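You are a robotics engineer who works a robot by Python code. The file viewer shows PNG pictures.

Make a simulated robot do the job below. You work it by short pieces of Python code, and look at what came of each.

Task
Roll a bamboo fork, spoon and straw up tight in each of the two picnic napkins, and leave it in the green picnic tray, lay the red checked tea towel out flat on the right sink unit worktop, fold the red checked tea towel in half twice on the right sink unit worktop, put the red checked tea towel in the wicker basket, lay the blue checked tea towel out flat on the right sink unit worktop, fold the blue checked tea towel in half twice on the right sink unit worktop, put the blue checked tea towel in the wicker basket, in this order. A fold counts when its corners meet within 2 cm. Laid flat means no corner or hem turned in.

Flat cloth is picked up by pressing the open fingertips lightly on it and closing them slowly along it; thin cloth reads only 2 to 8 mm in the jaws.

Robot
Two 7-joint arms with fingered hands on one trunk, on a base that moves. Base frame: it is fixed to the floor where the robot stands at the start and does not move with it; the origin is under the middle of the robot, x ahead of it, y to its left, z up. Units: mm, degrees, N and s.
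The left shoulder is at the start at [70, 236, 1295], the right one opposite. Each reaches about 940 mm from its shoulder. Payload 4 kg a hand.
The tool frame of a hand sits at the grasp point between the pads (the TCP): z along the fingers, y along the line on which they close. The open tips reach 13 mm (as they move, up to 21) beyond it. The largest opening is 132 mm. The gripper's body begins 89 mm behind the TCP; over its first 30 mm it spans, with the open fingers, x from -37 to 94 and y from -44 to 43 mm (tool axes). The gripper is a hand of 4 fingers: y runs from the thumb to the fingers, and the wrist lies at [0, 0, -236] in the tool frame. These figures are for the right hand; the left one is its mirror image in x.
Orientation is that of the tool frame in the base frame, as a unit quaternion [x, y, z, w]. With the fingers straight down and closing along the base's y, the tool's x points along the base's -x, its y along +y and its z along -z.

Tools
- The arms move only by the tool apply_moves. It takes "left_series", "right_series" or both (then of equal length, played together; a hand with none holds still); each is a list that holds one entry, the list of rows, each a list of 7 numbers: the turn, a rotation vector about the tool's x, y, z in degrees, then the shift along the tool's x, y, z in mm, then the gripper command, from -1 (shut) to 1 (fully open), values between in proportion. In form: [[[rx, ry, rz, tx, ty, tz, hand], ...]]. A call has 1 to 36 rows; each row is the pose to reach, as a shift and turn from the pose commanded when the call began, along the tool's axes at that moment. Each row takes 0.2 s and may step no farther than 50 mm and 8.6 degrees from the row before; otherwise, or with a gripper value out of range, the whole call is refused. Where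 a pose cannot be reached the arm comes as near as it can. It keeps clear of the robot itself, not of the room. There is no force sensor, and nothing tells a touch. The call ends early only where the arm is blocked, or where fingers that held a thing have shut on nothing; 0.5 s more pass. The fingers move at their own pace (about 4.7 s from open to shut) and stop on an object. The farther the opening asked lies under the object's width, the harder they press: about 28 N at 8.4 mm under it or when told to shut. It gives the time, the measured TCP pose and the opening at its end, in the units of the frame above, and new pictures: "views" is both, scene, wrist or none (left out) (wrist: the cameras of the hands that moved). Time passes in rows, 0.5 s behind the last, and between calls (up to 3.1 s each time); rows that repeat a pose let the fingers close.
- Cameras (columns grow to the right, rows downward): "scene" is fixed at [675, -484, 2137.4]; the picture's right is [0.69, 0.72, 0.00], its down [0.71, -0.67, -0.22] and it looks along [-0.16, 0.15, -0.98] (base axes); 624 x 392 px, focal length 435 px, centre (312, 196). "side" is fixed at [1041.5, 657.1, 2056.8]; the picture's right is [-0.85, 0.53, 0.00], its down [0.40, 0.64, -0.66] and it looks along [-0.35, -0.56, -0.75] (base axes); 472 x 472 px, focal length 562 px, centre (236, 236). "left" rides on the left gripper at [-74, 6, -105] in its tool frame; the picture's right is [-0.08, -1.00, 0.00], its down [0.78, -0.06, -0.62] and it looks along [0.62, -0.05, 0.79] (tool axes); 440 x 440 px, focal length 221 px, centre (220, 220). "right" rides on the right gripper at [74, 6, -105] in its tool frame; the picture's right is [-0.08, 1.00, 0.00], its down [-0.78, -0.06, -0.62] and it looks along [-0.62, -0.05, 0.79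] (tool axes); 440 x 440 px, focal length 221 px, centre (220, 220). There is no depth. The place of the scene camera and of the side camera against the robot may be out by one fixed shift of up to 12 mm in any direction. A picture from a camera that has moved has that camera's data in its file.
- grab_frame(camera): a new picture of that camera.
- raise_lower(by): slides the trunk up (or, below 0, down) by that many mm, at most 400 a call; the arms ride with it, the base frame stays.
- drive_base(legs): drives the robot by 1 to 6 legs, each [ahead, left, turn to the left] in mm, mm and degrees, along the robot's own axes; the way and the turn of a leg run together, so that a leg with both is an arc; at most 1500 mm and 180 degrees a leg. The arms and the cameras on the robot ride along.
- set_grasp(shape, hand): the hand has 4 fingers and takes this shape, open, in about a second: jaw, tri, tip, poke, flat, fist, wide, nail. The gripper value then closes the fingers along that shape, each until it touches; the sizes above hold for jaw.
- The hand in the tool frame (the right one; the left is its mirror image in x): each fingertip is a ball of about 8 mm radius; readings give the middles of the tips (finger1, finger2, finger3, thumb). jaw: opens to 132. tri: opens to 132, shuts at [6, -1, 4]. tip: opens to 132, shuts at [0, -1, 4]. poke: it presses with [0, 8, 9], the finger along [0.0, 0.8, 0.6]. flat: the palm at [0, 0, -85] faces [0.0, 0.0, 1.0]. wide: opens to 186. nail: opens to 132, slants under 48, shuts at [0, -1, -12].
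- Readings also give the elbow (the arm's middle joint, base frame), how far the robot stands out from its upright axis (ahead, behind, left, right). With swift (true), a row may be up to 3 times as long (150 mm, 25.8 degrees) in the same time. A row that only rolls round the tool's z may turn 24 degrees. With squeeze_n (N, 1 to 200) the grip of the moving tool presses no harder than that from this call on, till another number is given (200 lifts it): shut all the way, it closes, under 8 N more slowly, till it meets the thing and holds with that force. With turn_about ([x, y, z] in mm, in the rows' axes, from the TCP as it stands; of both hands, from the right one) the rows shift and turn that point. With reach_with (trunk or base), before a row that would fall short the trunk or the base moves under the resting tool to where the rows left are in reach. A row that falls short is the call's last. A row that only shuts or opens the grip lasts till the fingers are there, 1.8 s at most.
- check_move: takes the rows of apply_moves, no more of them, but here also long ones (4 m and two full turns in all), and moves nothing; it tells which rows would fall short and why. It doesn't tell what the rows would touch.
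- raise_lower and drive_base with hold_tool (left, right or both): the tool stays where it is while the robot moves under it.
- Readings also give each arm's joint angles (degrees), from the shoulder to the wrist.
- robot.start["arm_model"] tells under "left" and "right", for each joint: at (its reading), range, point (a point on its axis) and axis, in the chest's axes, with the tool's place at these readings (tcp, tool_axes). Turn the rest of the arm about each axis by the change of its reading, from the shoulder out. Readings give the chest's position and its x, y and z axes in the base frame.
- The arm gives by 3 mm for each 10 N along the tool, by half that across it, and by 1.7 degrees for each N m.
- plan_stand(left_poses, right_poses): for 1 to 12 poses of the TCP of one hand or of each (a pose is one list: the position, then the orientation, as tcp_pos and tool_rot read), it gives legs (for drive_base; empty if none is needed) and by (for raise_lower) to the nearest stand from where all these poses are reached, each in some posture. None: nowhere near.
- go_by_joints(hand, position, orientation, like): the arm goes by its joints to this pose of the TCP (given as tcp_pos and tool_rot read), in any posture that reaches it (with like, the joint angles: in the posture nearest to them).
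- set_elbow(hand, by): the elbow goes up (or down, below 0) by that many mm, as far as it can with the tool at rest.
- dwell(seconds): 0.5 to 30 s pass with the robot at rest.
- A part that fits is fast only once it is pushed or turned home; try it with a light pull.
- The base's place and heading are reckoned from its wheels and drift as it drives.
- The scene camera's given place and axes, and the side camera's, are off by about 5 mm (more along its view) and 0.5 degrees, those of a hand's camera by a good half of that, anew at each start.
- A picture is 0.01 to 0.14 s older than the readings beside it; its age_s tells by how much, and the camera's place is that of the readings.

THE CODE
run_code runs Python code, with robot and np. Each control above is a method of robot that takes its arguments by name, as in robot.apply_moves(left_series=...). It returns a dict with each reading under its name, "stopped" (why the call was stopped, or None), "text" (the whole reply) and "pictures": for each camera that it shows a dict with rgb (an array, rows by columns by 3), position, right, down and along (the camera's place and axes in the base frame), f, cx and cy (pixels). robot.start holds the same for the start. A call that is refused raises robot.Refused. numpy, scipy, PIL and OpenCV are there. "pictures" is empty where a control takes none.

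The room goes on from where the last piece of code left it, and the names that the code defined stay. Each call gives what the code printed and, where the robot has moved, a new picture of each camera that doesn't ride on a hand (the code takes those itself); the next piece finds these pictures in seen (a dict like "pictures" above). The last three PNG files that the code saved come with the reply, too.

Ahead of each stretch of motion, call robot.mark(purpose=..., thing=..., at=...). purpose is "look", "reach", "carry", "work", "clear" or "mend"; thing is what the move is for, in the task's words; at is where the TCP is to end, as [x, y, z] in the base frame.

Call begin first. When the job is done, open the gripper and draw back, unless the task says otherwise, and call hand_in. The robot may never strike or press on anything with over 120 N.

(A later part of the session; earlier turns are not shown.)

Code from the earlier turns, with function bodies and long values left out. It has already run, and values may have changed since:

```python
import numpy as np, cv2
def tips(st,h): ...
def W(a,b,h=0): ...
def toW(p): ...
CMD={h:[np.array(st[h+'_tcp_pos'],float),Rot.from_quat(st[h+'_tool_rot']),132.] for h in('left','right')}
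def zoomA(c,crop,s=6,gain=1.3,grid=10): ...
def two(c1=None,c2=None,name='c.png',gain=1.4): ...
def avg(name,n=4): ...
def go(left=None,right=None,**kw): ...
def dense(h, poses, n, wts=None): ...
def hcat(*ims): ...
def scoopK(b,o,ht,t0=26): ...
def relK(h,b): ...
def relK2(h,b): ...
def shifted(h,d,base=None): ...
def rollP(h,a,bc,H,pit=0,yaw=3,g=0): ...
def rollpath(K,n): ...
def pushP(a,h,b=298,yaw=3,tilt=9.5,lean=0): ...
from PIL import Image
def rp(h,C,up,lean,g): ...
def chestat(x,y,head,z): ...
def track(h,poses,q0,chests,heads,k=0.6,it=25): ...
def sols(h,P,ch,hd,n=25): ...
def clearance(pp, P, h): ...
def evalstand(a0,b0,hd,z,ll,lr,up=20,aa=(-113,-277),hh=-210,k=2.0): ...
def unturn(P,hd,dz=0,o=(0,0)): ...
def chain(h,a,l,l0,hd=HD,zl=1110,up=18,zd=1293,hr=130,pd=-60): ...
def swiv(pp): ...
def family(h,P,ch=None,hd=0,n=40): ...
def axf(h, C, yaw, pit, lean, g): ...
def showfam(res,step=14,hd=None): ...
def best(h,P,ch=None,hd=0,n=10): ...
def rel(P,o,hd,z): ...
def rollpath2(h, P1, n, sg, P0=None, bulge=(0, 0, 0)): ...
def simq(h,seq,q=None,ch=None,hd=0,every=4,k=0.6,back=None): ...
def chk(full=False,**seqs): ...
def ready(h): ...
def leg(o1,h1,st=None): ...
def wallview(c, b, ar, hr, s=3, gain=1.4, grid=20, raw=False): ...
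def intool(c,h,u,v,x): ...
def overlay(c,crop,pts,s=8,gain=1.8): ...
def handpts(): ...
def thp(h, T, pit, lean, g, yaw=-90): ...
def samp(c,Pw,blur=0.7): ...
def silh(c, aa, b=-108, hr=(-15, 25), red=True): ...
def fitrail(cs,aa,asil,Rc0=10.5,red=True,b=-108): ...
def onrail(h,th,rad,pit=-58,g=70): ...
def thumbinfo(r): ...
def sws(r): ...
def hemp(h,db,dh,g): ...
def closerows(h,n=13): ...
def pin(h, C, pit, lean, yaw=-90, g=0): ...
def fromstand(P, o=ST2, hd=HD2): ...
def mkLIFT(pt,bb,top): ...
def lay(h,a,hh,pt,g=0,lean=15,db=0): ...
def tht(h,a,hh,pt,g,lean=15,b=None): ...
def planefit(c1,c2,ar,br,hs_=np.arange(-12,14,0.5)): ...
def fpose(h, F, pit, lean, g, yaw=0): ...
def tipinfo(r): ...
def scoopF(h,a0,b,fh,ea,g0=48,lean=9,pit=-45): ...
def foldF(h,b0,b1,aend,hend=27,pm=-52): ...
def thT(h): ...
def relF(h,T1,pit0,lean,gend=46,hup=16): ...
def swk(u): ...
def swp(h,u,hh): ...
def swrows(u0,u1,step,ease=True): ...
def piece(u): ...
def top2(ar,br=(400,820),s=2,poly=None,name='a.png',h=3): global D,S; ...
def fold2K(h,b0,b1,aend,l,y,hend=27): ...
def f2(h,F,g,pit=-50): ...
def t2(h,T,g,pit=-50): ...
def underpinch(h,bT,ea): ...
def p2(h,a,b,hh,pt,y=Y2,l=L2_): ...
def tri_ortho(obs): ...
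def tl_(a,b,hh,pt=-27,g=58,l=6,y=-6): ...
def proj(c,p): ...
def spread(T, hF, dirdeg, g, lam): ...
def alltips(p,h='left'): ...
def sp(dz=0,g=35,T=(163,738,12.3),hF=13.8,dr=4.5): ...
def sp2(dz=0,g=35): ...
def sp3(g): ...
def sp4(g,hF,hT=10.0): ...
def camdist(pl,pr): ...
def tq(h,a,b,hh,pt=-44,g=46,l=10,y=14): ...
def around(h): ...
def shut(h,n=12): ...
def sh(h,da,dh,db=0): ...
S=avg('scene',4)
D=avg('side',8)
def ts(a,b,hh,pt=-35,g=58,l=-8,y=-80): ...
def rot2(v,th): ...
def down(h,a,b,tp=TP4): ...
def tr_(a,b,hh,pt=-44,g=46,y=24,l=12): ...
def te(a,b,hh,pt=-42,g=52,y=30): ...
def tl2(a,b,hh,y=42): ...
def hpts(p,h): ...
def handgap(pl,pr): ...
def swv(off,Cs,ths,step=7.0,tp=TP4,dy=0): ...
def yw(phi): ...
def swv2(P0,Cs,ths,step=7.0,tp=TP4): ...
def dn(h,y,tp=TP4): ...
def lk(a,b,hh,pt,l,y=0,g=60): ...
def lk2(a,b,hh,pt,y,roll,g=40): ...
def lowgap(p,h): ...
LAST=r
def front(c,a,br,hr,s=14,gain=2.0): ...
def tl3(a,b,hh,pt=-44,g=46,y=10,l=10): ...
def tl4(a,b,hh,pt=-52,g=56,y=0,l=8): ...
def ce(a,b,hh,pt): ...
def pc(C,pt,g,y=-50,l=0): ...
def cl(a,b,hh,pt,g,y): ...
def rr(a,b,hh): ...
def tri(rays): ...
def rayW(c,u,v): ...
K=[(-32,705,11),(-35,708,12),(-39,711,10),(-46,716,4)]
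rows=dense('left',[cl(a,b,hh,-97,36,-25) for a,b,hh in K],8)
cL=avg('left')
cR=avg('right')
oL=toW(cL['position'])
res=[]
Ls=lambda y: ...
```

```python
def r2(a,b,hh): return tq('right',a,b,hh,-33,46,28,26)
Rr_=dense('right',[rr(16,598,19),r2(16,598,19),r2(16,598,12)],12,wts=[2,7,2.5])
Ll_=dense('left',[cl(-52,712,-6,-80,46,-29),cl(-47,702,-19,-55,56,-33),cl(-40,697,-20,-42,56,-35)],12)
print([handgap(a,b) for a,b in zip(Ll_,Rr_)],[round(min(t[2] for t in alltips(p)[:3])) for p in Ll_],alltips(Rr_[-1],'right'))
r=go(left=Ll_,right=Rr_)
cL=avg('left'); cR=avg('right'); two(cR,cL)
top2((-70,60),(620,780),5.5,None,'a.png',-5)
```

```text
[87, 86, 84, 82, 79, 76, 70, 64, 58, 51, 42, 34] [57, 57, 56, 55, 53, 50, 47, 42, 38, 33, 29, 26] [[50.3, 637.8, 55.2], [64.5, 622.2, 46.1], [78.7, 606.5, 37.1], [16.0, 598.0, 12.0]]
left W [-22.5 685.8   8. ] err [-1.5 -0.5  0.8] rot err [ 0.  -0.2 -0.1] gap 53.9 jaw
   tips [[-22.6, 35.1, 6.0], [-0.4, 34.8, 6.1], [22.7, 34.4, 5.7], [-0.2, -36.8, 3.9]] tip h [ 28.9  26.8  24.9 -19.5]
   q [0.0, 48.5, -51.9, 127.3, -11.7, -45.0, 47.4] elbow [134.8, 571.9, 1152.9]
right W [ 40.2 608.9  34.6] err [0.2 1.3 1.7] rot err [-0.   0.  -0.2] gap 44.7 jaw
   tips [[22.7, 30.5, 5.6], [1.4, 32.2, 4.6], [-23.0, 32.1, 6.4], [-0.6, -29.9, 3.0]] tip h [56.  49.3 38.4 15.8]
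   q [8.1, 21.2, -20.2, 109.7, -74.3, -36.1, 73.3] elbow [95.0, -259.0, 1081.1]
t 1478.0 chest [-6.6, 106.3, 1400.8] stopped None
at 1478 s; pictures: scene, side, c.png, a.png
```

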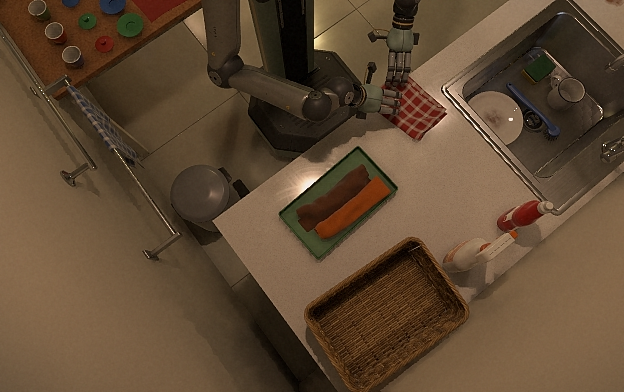

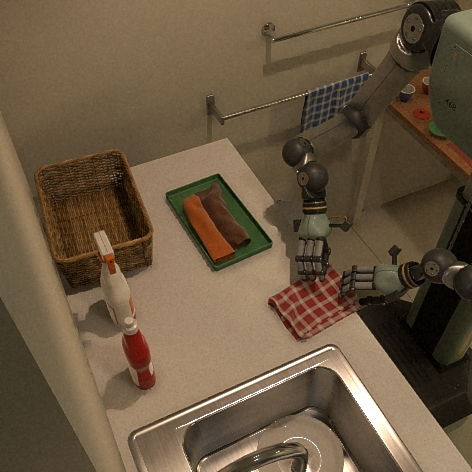

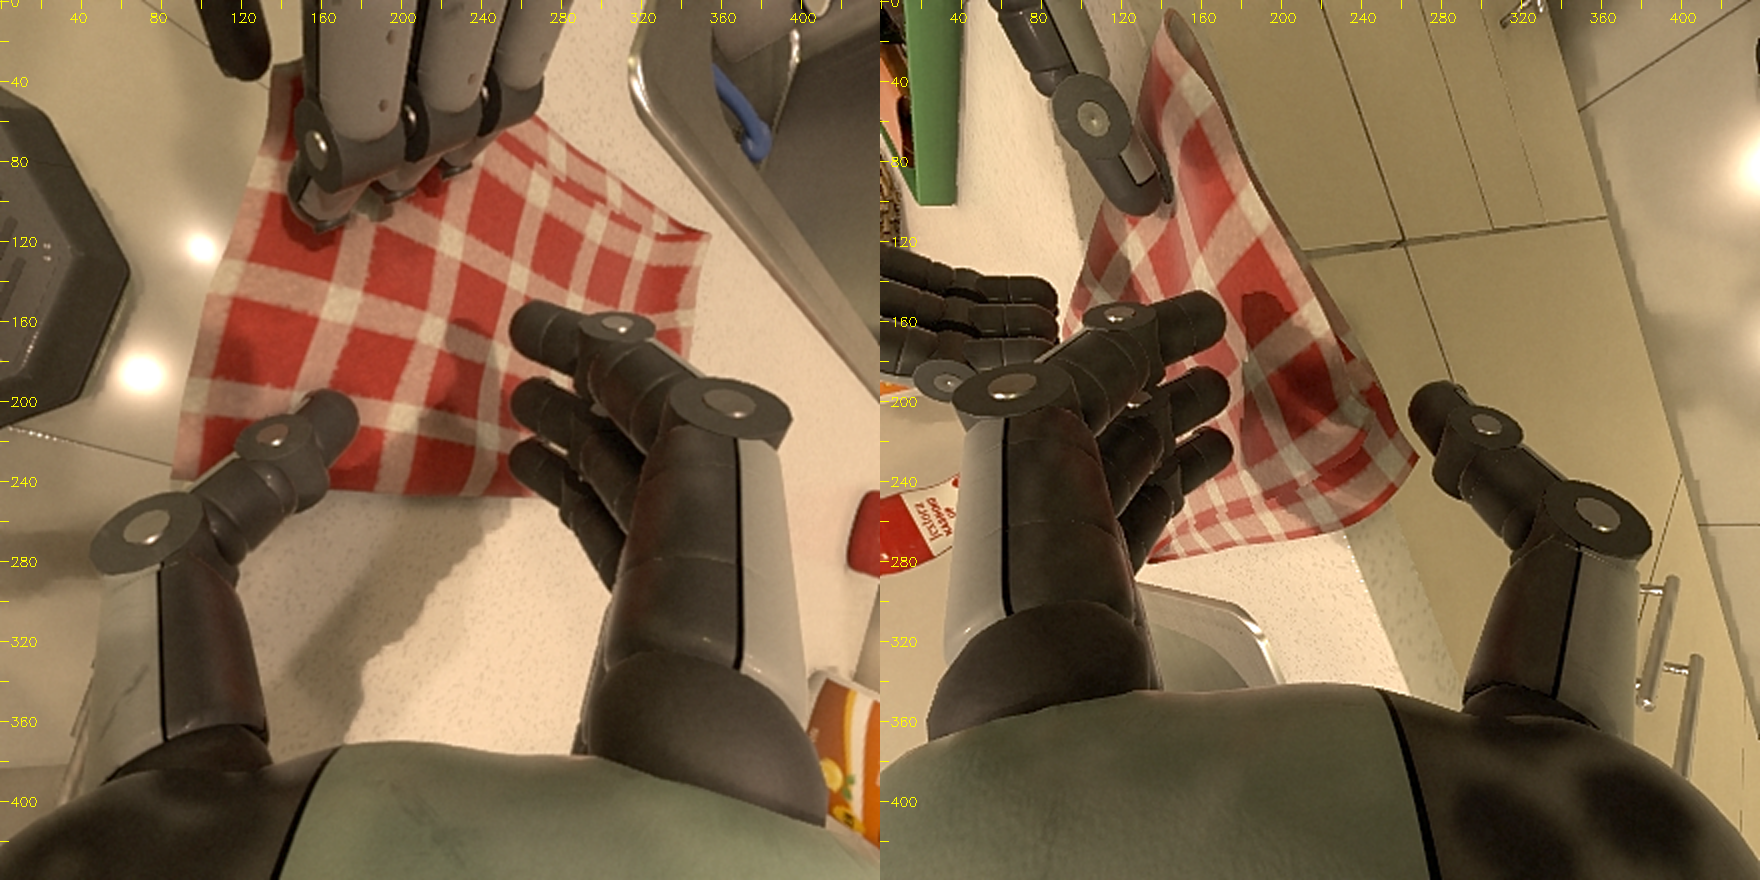

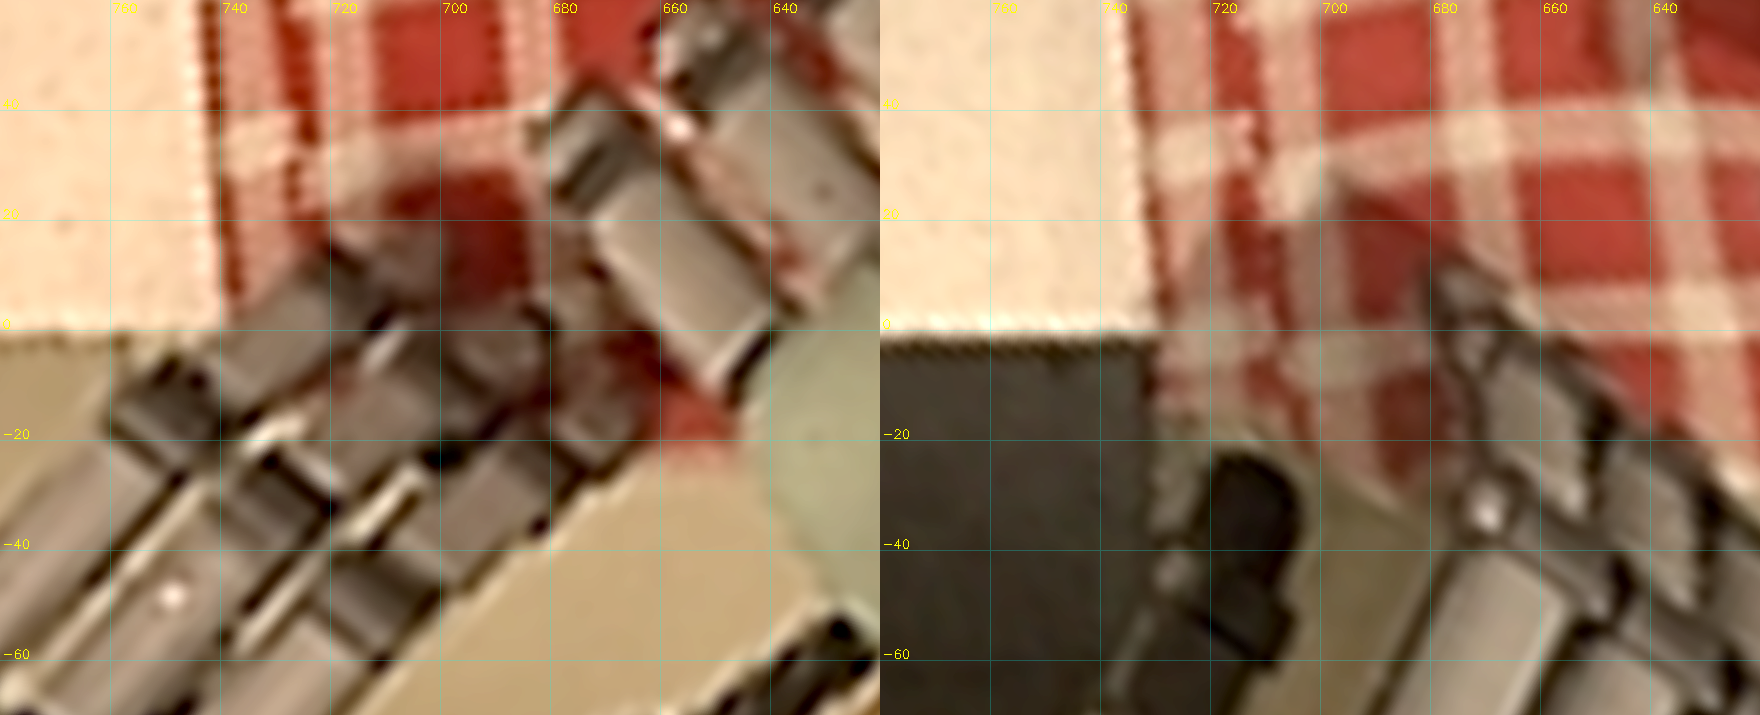

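```python
Image.fromarray(hcat(zoomA(cR,(80,0,180,100),9,1.5,10),zoomA(cL,(210,160,310,260),9,1.6,10))).save('g.png')
T=tips(LAST,'left'); print(toW(T[3]),proj(cR,T[3]),proj(cL,T[3]), proj(cL,W(-26,693,-5.5)),proj(cR,W(-26,693,-5.5)),toW(cL['position']),toW(cR['position']))
```

```text
[-43.23351612 699.4358417  -19.46662052] [112.24383903  21.08611289] [280.31881072 208.9958854 ] [241.65795907 212.0596917 ] [140.89669937  37.5164299 ] [-116.26708541  675.55044582   94.5       ] [-24.65844525 595.22437877 145.3       ]
at 1478 s; pictures: g.png
```

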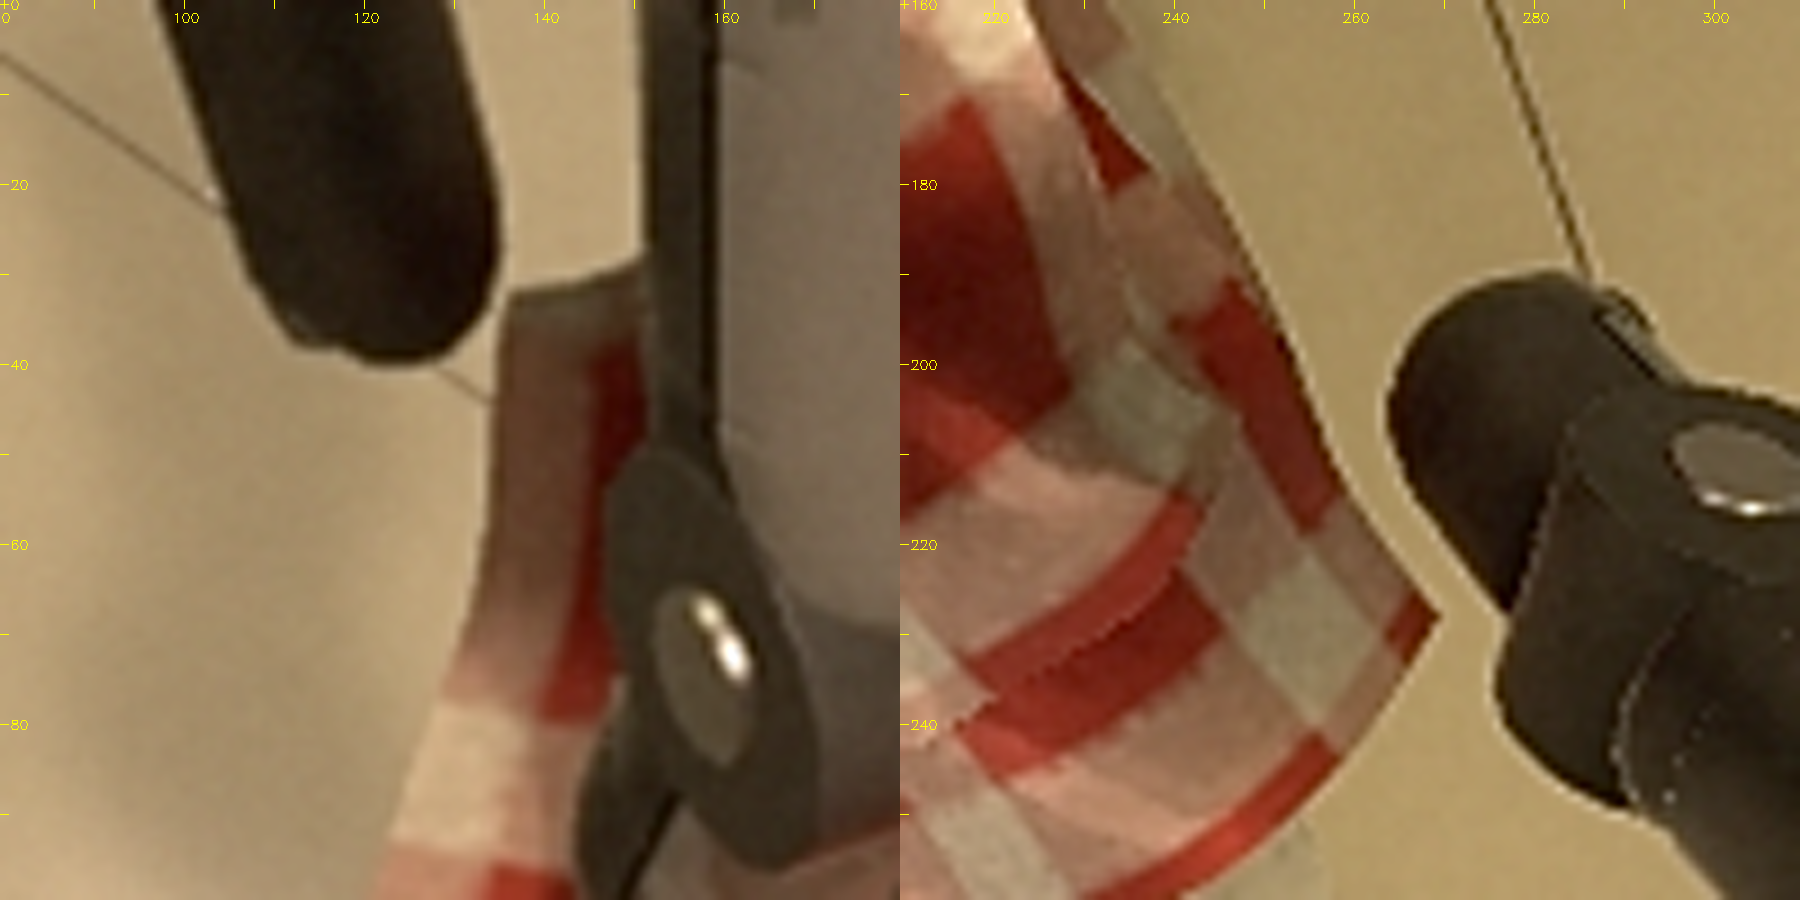

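```python
tip=tri([rayW(cL,247,205),rayW(cR,136.5,33)]); ball=tri([rayW(cL,279,205),rayW(cR,121.5,26)]); print(tip.round(1),ball.round(1),(tip-ball).round(1))
print(proj(cL,W(*tip)),proj(cR,W(*tip)),proj(cL,W(*ball)),proj(cR,W(*ball)))
# C hem points: intersect with earlier left view rays
print(tri([rayW(cL,259,214),(oL,(-28,701.5,-19.3))]).round(1),tri([rayW(cL,249,192),(oL,(-28,684.3,-11.5))]).round(1),tri([rayW(cL,247,205),(oL,(-28,693,-5.5))]).round(1), tri([rayW(cL,269,227.5),(oL,(-28,714.6,-24.2))]).round(1))
```

```text
[-29.8 691.5  -5.8] [-39.4 699.7 -22.5] [ 9.6 -8.1 16.7]
[245.7395253  208.45401921] [133.65815496  35.3108017 ] [277.43996463 209.00239911] [118.22085755  28.43832552]
[-26.1 700.5 -20.1] [-31.9 684.1 -10.9] [-31.1 691.6  -5.5] [-25.6 713.1 -25.5]
at 1478 s; pictures: none, as the robot has not moved
```

```python
K=[(-44,697,-14),(-42.5,695.5,-7.5),(-38,693,-7),(-35.3,691.5,-6.5),(-36,691.5,2),(-34,691,11)]
rows=dense('left',[cl(a,b,hh,-40,56,-35) for a,b,hh in K],13)
print(min(handgap(p,CMD['right']) for p in rows))
r=go(left=rows)
def gl():
    global cL,cR
    cL=avg('left'); cR=avg('right'); T=tips(LAST,'left')[3]; u,v=[int(np.clip(x-50,0,340)) for x in proj(cR,T)+[20,10]]; u2,v2=[int(np.clip(x-65,0,310)) for x in proj(cL,T)+[-25,0]]
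    Image.fromarray(hcat(zoomA(cR,(u,v,u+100,v+100),9,1.7,10),np.ascontiguousarray(np.rot90(zoomA(cL,(u2,v2,u2+130,v2+130),7,1.9,10),-1))[:900])).save('g.png')
gl()
```

```text
25
left W [-15.4 679.2  38.7] err [-1.2 -0.5  1.4] rot err [-0.2 -0.2  0. ] gap 53.9 jaw
   tips [[-22.6, 35.1, 6.0], [-0.4, 34.8, 6.1], [22.7, 34.4, 5.7], [-0.2, -36.8, 3.9]] tip h [58.7 56.6 54.7 12. ]
   q [5.9, 47.8, -50.3, 130.9, -25.3, -50.5, 60.4] elbow [161.0, 567.1, 1152.7]
t 1480.9 chest [-6.4, 106.7, 1400.8] stopped None
at 1481 s; pictures: scene, side, g.png
```

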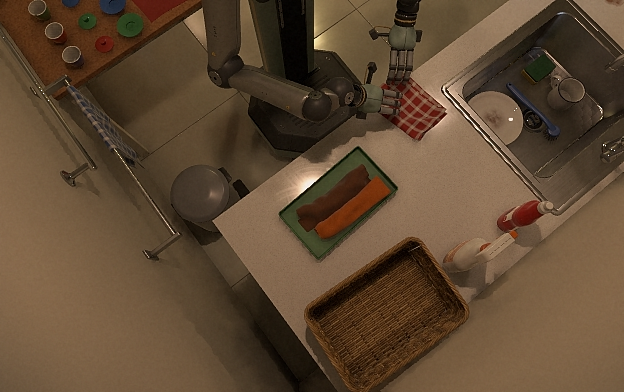

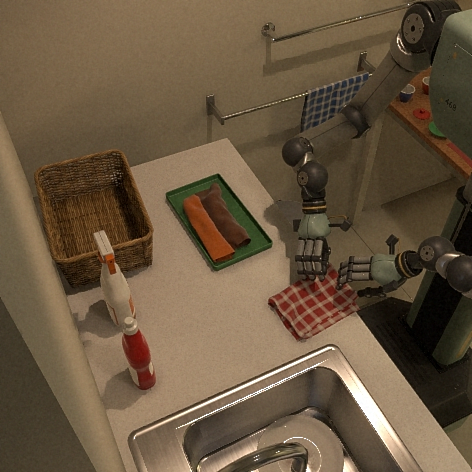

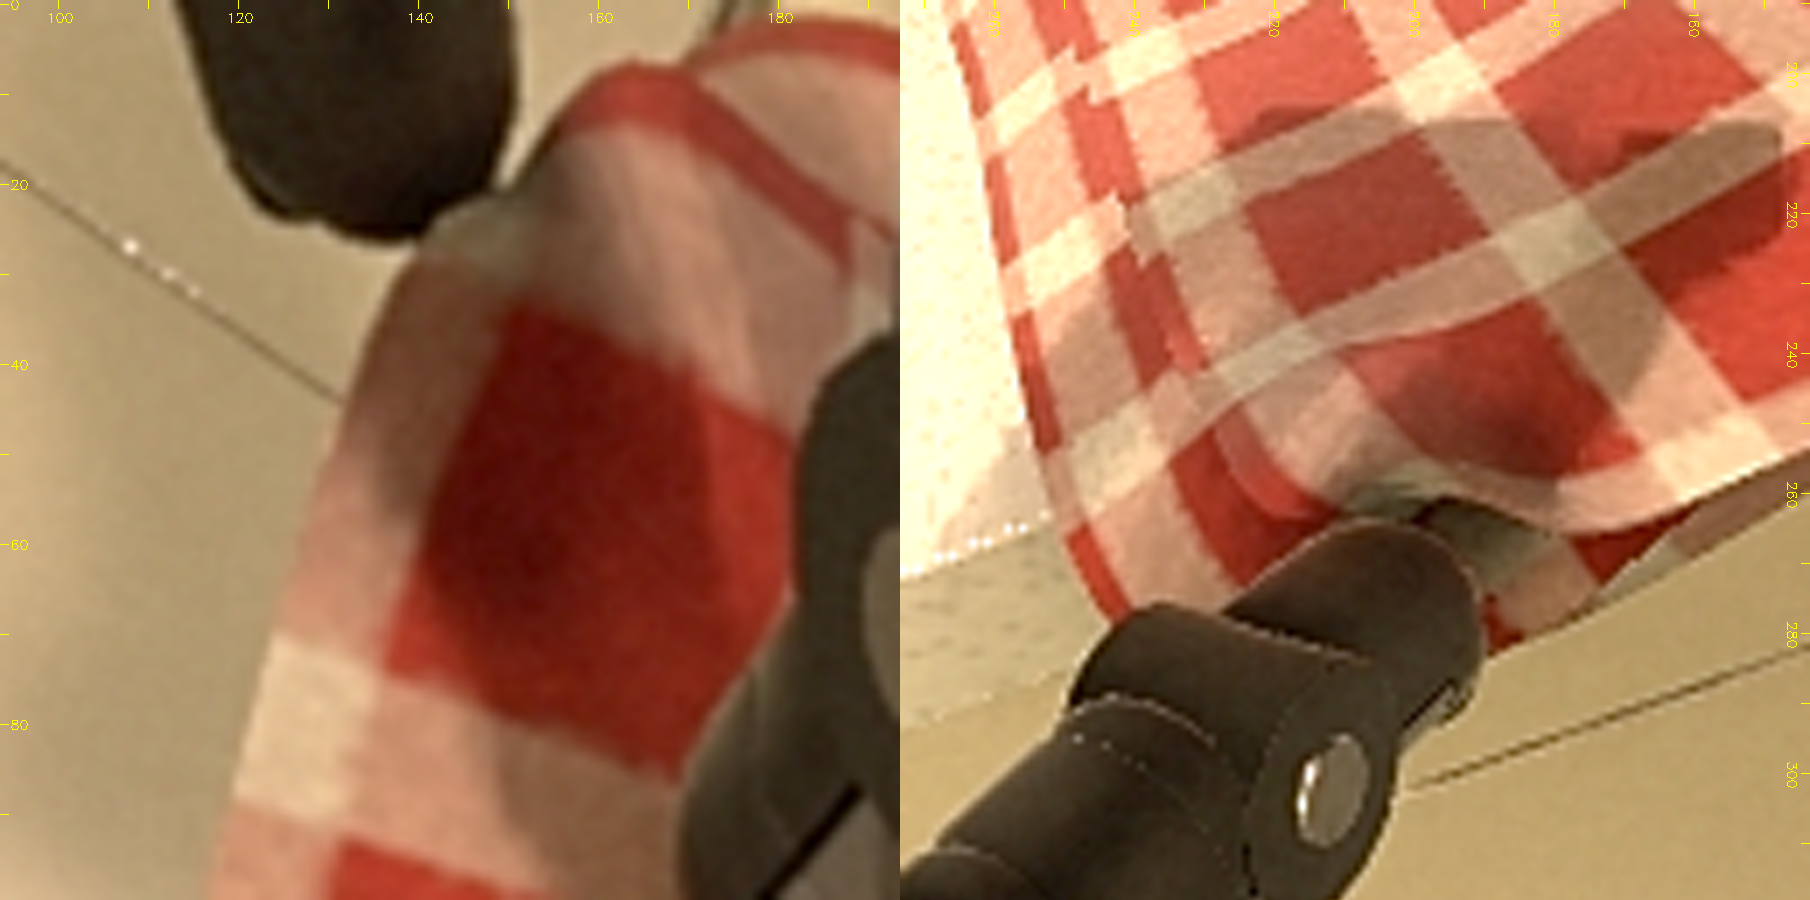

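```python
dirv=np.array([np.cos(np.radians(35)),-np.sin(np.radians(35))])
def rollrow(t):
    el=np.radians(15+68*t); P=np.array([-26.5,685.7,13.5])+np.array([0.5,1.3,5.5])*min(1,t*1.5)
    Bc=P-9.5*np.r_[np.cos(el)*dirv,np.sin(el)]; return cl(*Bc,-40-68*t,56,-35)
rows=[rollrow(t) for t in np.linspace(0,1,15)[1:]]
print(min(handgap(p,CMD['right']) for p in rows), lowgap(rows[-1],'left') if False else '')
r=go(left=rows)
gl(); Image.fromarray(front(cL,-26,(630,760),(-30,40),s=13,gain=2.0)).save('f.png')
```

```text
28 
left W [-42.4 700.3  43.9] err [-0.7 -0.2  0.6] rot err [-0.1 -0.2  0.1] gap 53.9 jaw
   tips [[-22.6, 35.1, 6.0], [-0.4, 34.8, 6.1], [22.7, 34.4, 5.7], [-0.2, -36.8, 3.9]] tip h [78.3 78.8 79.2 10.1]
   q [-16.5, 34.9, -52.7, 90.9, 32.0, 49.2, 23.1] elbow [42.0, 517.0, 1109.0]
t 1484.1 chest [-7.1, 106.5, 1400.8] stopped None
at 1484 s; pictures: scene, side, g.png, f.png
```

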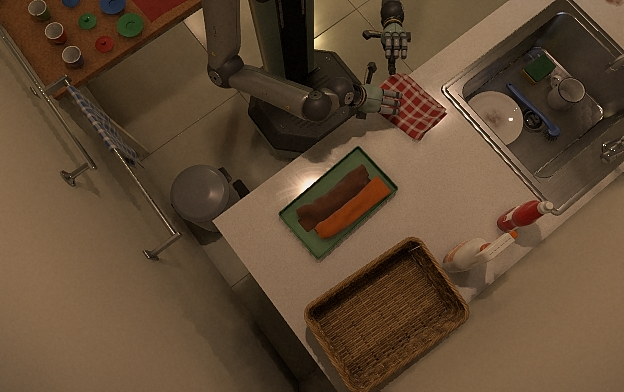

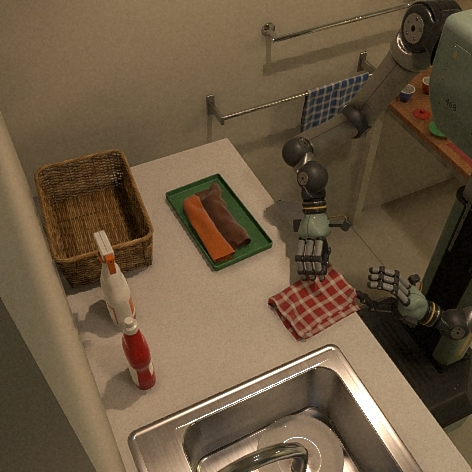

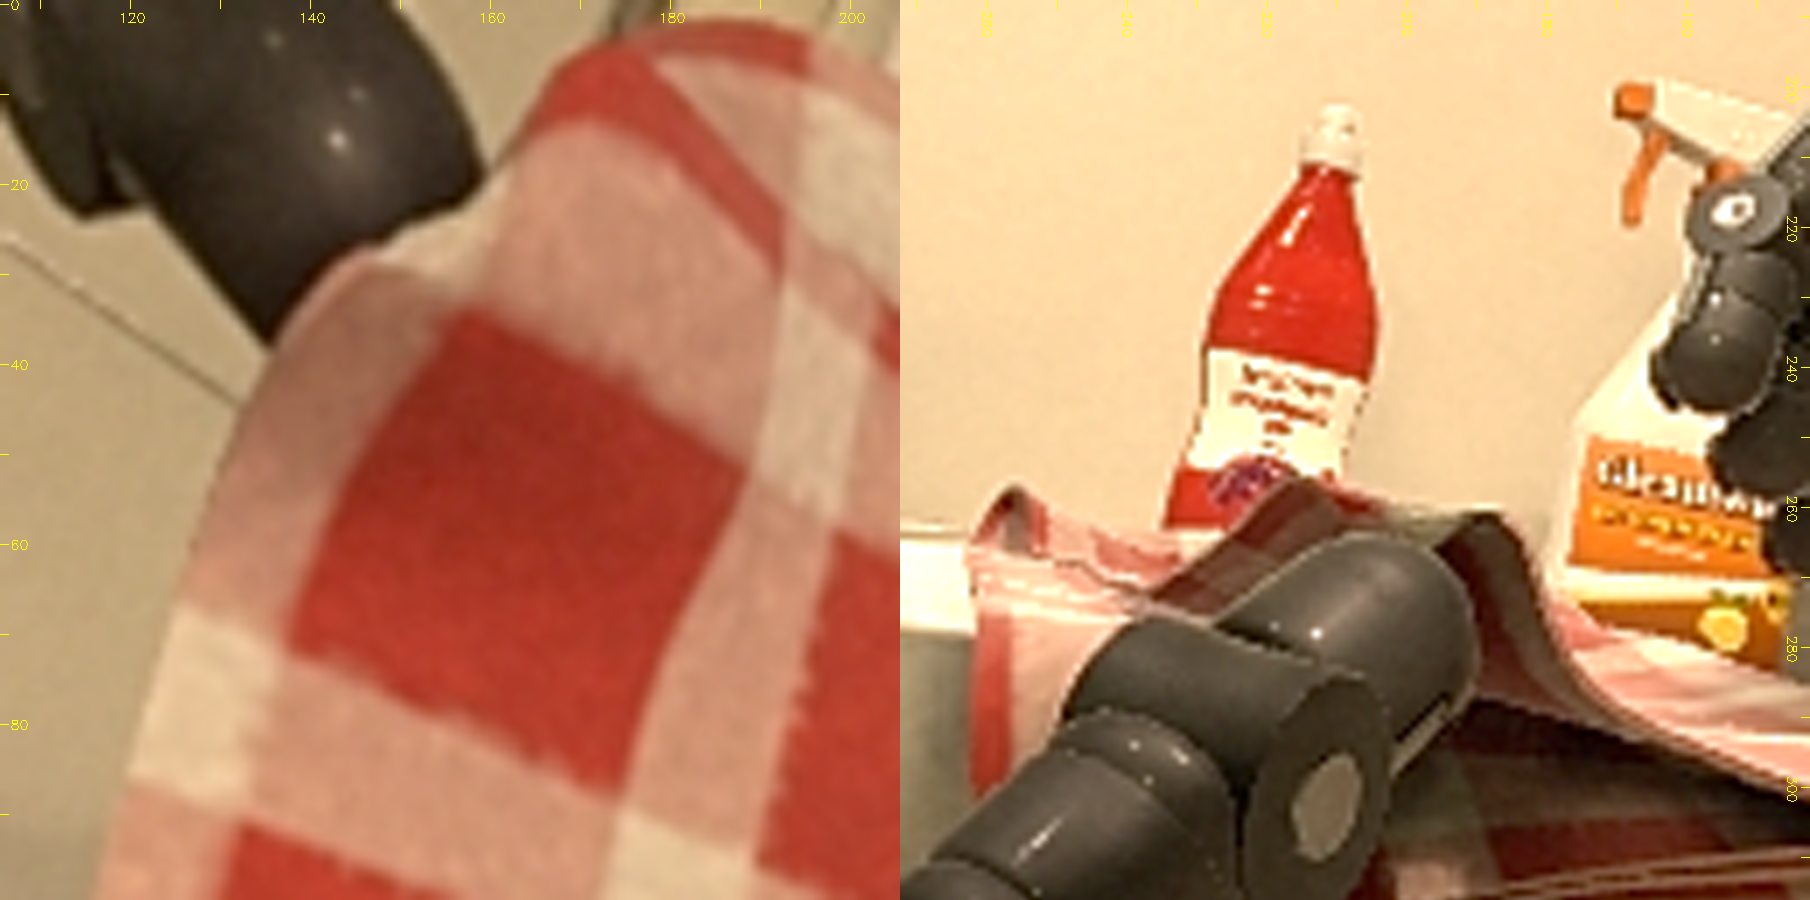

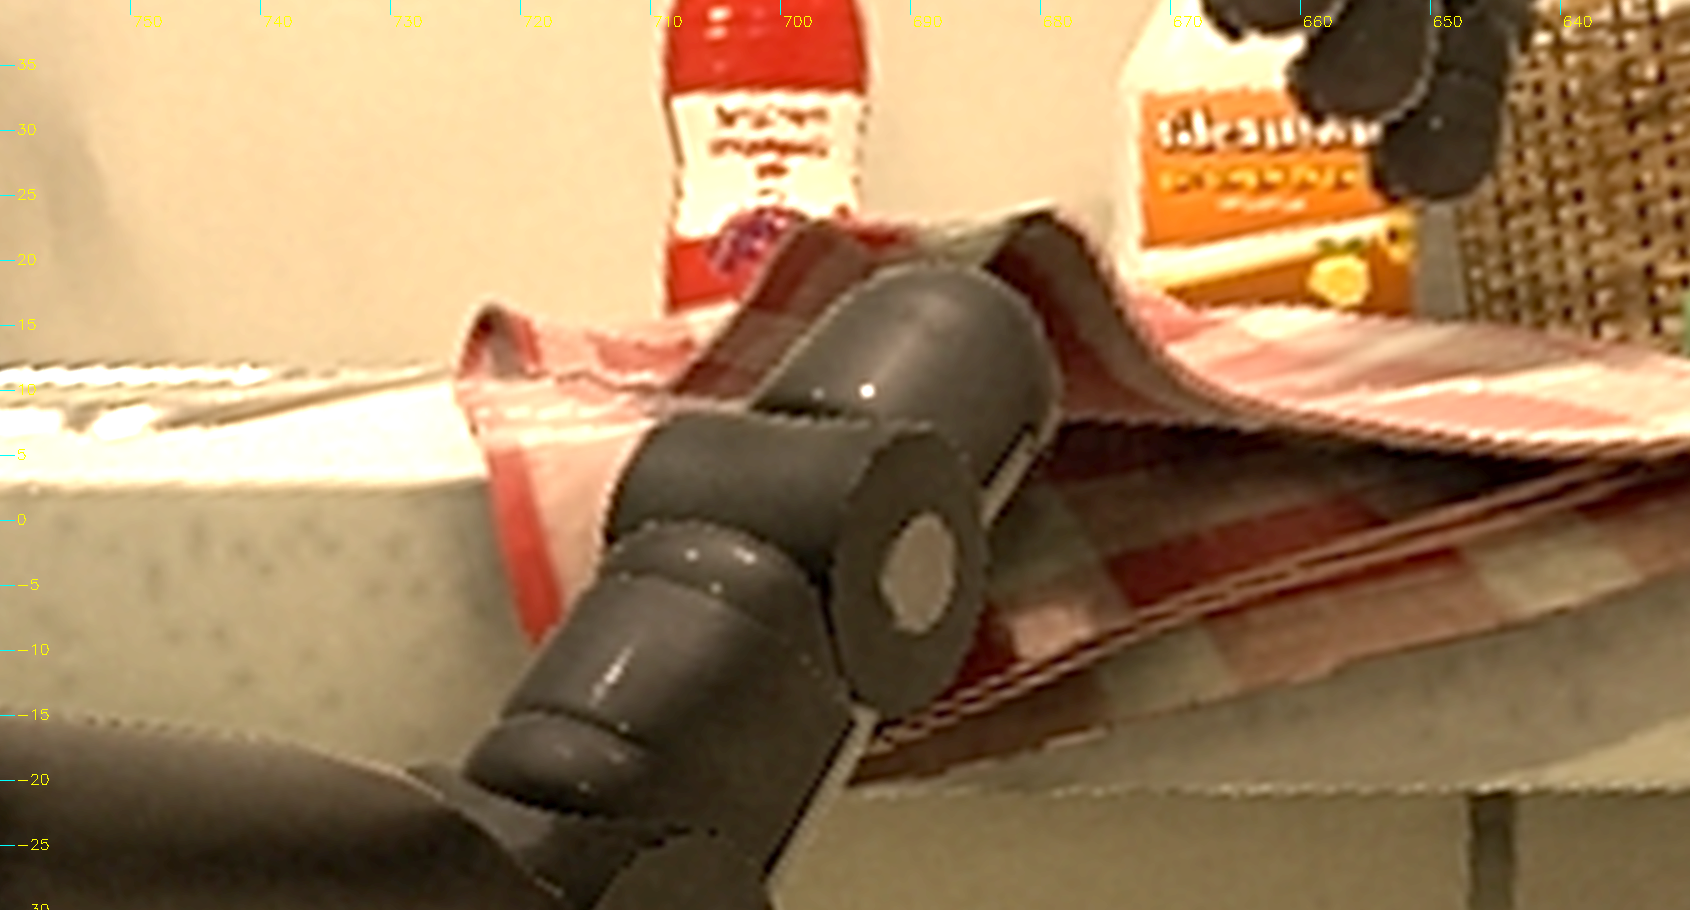

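```python
oL=toW(cL['position'])
N1=tri([(oL,(-26,680.5,23.5)),rayW(cR,146,27.5)]); N2=tri([(oL,(-26,697,22.8)),rayW(cR,171,6)]); 
T=toW(tips(LAST,'left')[3]); print(N1.round(1),N2.round(1),np.linalg.norm(N1-N2),T.round(1),proj(cR,W(*T)),oL.round(0))
Bc=tri([(oL,(-26,688.3,10.3)),rayW(cR,146,29)]); print(Bc.round(1),proj(cR,W(*Bc)))
from scipy.optimize import least_squares
s=least_squares(lambda x:[np.linalg.norm(x-N1)-13.7,np.linalg.norm(x-N2)-13.7,np.linalg.norm(x-Bc)-9.7],Bc+[6,0,7]); print(s.x.round(1),s.fun.round(2),np.degrees(np.arcsin((s.x[2]-Bc[2])/9.7)))
print(robot.start['arm_model']['left'] and [(j['at'],j['range']) for j in (robot.start['arm_model']['left']['joints'] if 'joints' in robot.start['arm_model']['left'] else [])])
```

```text
[-24.7 680.5  23.8] [-17.7 697.2  24.2] 18.046046428025033 [-30.3 691.1  10.1] [136.19048042  18.63901284] [-167.  712.   13.]
[-24.5 688.6  10.7] [145.31338772  30.21846183]
[-16.1 687.   15.2] [0. 0. 0.] 28.123390028105252
[]
at 1484 s; pictures: none, as the robot has not moved
```

```python
Lp=cl(-27,689,22,-100,56,-40)
def rp(a,b,hh,pt=-88,g=30,l=8,y=48): return tq('right',a,b,hh,pt,g,l,y)
for y in(40,48,56):
  for pt in(-75,-88):
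    for g in(24,36):
      R_=rp(-14,659,9,pt,g,8,y); print(y,pt,g,handgap(Lp,R_),handgap(cl(-20,692,12,-100,40,-40),rp(-14,655,20,pt,g,8,y)),handgap(cl(-20,694,24,-100,0,-40),rp(-14,652,20,pt,g,8,y)),camdist(Lp,R_),chk(right=[R_])[:60])
```

```text
40 -75 24 7 2 5 96 OK
40 -75 36 4 3 15 97 OK
40 -88 24 9 -2 4 98 OK
40 -88 36 4 -2 14 98 OK
48 -75 24 8 -1 3 113 OK
48 -75 36 4 0 13 113 OK
48 -88 24 13 -2 5 116 OK
48 -88 36 8 -2 14 116 OK
56 -75 24 9 -3 3 129 OK
56 -75 36 5 -3 12 129 OK
56 -88 24 16 -1 6 134 OK
56 -88 36 12 -1 15 134 OK
at 1484 s; pictures: scene, side
```

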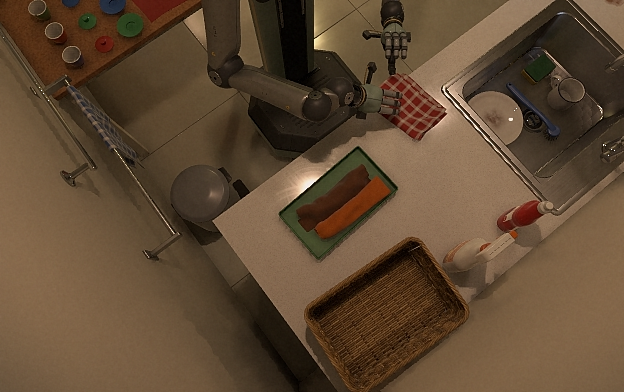

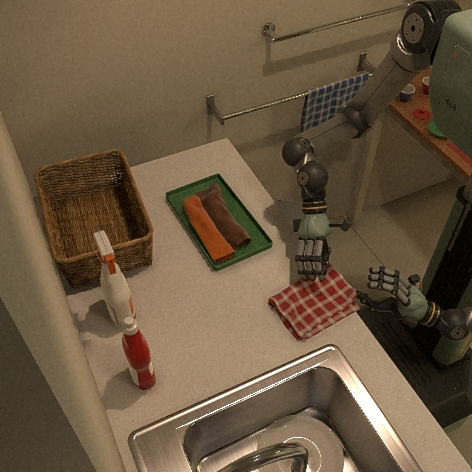

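```python
for y in(48,58):
  for pt in(-80,-92):
    for g in(70,90):
      R_=rp(-14,659,9,pt,g,8,y); print(y,pt,g,handgap(cl(-27,689,22,-104,20,-38),R_),handgap(cl(-20,692,10,-100,30,-40),rp(-14,657,20,pt,g,8,y)),handgap(cl(-20,694,24,-100,0,-40),rp(-14,657,20,pt,g,8,y)),camdist(Lp,R_),chk(right=[R_])[:60])
```

```text
48 -80 70 21 23 21 116 OK
48 -80 90 21 23 21 119 OK
48 -92 70 20 23 21 118 OK
48 -92 90 21 23 21 120 OK
58 -80 70 21 23 21 137 OK
58 -80 90 21 23 21 138 OK
58 -92 70 21 23 21 140 OK
58 -92 90 21 23 21 142 OK
at 1484 s; pictures: scene, side
```

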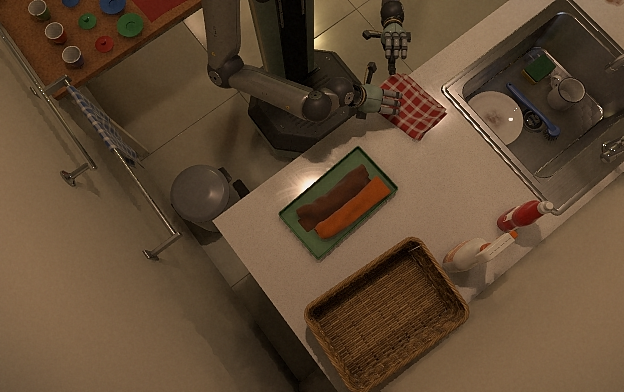

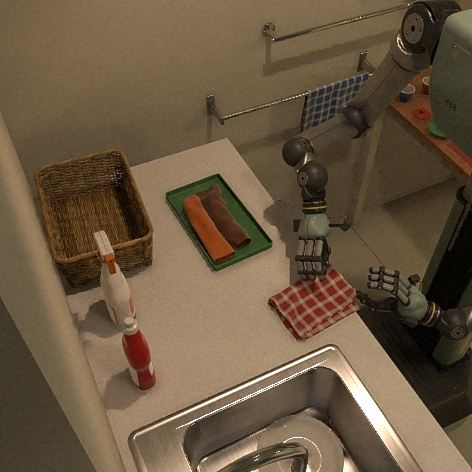

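```python
for yl in(-40,-52):
 for y in(22,30,38):
  for pt in(-58,-68):
      g=76; R_=rp(-16,661,10,pt,g,14,y); R2=rp(-16,659,22,pt,g,14,y); L1=cl(-27,689,22,-104,20,yl)
      print(yl,y,pt,handgap(L1,R_),handgap(cl(-20,692,10,-100,30,yl),R2),handgap(cl(-20,694,24,-100,0,yl),R2),camdist(L1,R_),chk(right=[R_])[:30],chk(left=[L1])[:30])
```

```text
-40 22 -58 18 21 18 127 OK OK
-40 22 -68 18 21 18 111 OK OK
-40 30 -58 18 21 18 131 OK OK
-40 30 -68 18 21 18 119 OK OK
-40 38 -58 18 21 18 138 OK OK
-40 38 -68 18 21 18 128 OK OK
-52 22 -58 18 21 21 136 OK OK
-52 22 -68 18 21 21 123 OK OK
-52 30 -58 18 21 21 142 OK OK
-52 30 -68 18 21 21 133 OK OK
-52 38 -58 16 21 21 150 OK OK
-52 38 -68 18 21 21 145 OK OK
at 1484 s; pictures: scene, side
```

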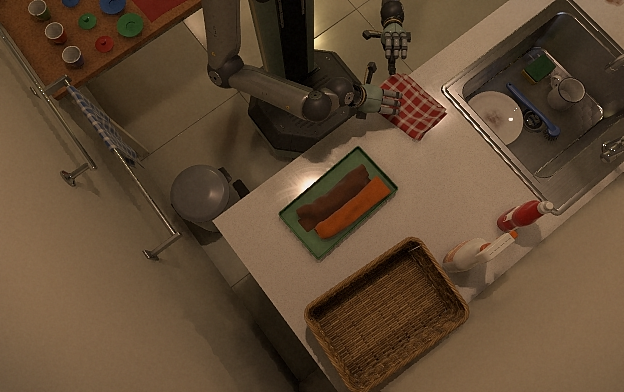

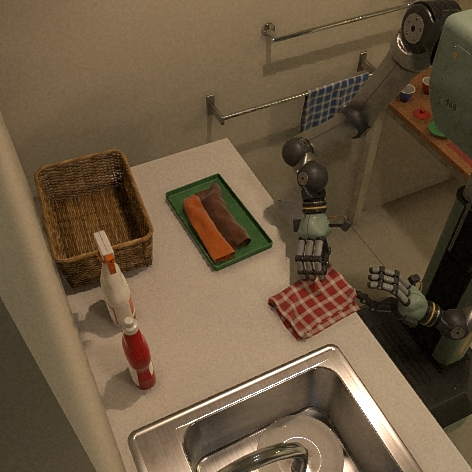

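```python
def r3(a,b,hh,g=76): return tq('right',a,b,hh,-62,g,14,24)
Rr_=dense('right',[r2(15,598,26),tq('right',-15,604,32,-44,62,22,25),r3(-48,630,22),r3(-52,655,10),r3(-45,661,8)],16)
Ll_=dense('left',[cl(-27,688.5,16,-107,40,-36),cl(-25.5,688.5,22,-106,24,-37)],11)
Ll_+= [Ll_[-1]]*5
print([handgap(a,b) for a,b in zip(Ll_,Rr_)])
r=go(left=Ll_,right=Rr_)
cL=avg('left'); cR=avg('right'); Image.fromarray(front(cL,-26,(620,750),(-30,45),s=13,gain=2.0)).save('f.png'); two(cR,cL)
```

```text
[86, 87, 85, 82, 75, 69, 63, 56, 48, 41, 36, 33, 28, 22, 16, 12]
left W [-36.3 698.6  41.5] err [-0.9  0.2  0.6] rot err [0.1 0.4 0.1] gap 24.2 jaw
   tips [[-22.8, 20.1, 4.8], [-0.4, 19.9, 5.4], [23.0, 19.7, 4.2], [-1.2, -21.0, 3.2]] tip h [61.5 62.1 62.2 22.1]
   q [-15.2, 36.4, -53.3, 91.9, 30.0, 46.6, 23.5] elbow [49.8, 524.0, 1113.1]
right W [-26.5 668.8  52.5] err [0.6 0.9 0.3] rot err [ 0.1 -0.   0.2] gap 75.5 jaw
   tips [[23.0, 45.7, 6.0], [-0.1, 46.5, 5.6], [-22.8, 45.8, 6.0], [0.2, -47.0, 3.8]] tip h [92.7 90.9 87.5  9.3]
   q [-30.0, 12.8, -31.6, 123.5, -4.3, -29.3, 1.2] elbow [-121.0, -179.1, 1091.9]
t 1488.3 chest [-7.9, 107.1, 1401.7] stopped None
at 1488 s; pictures: scene, side, f.png, c.png
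```

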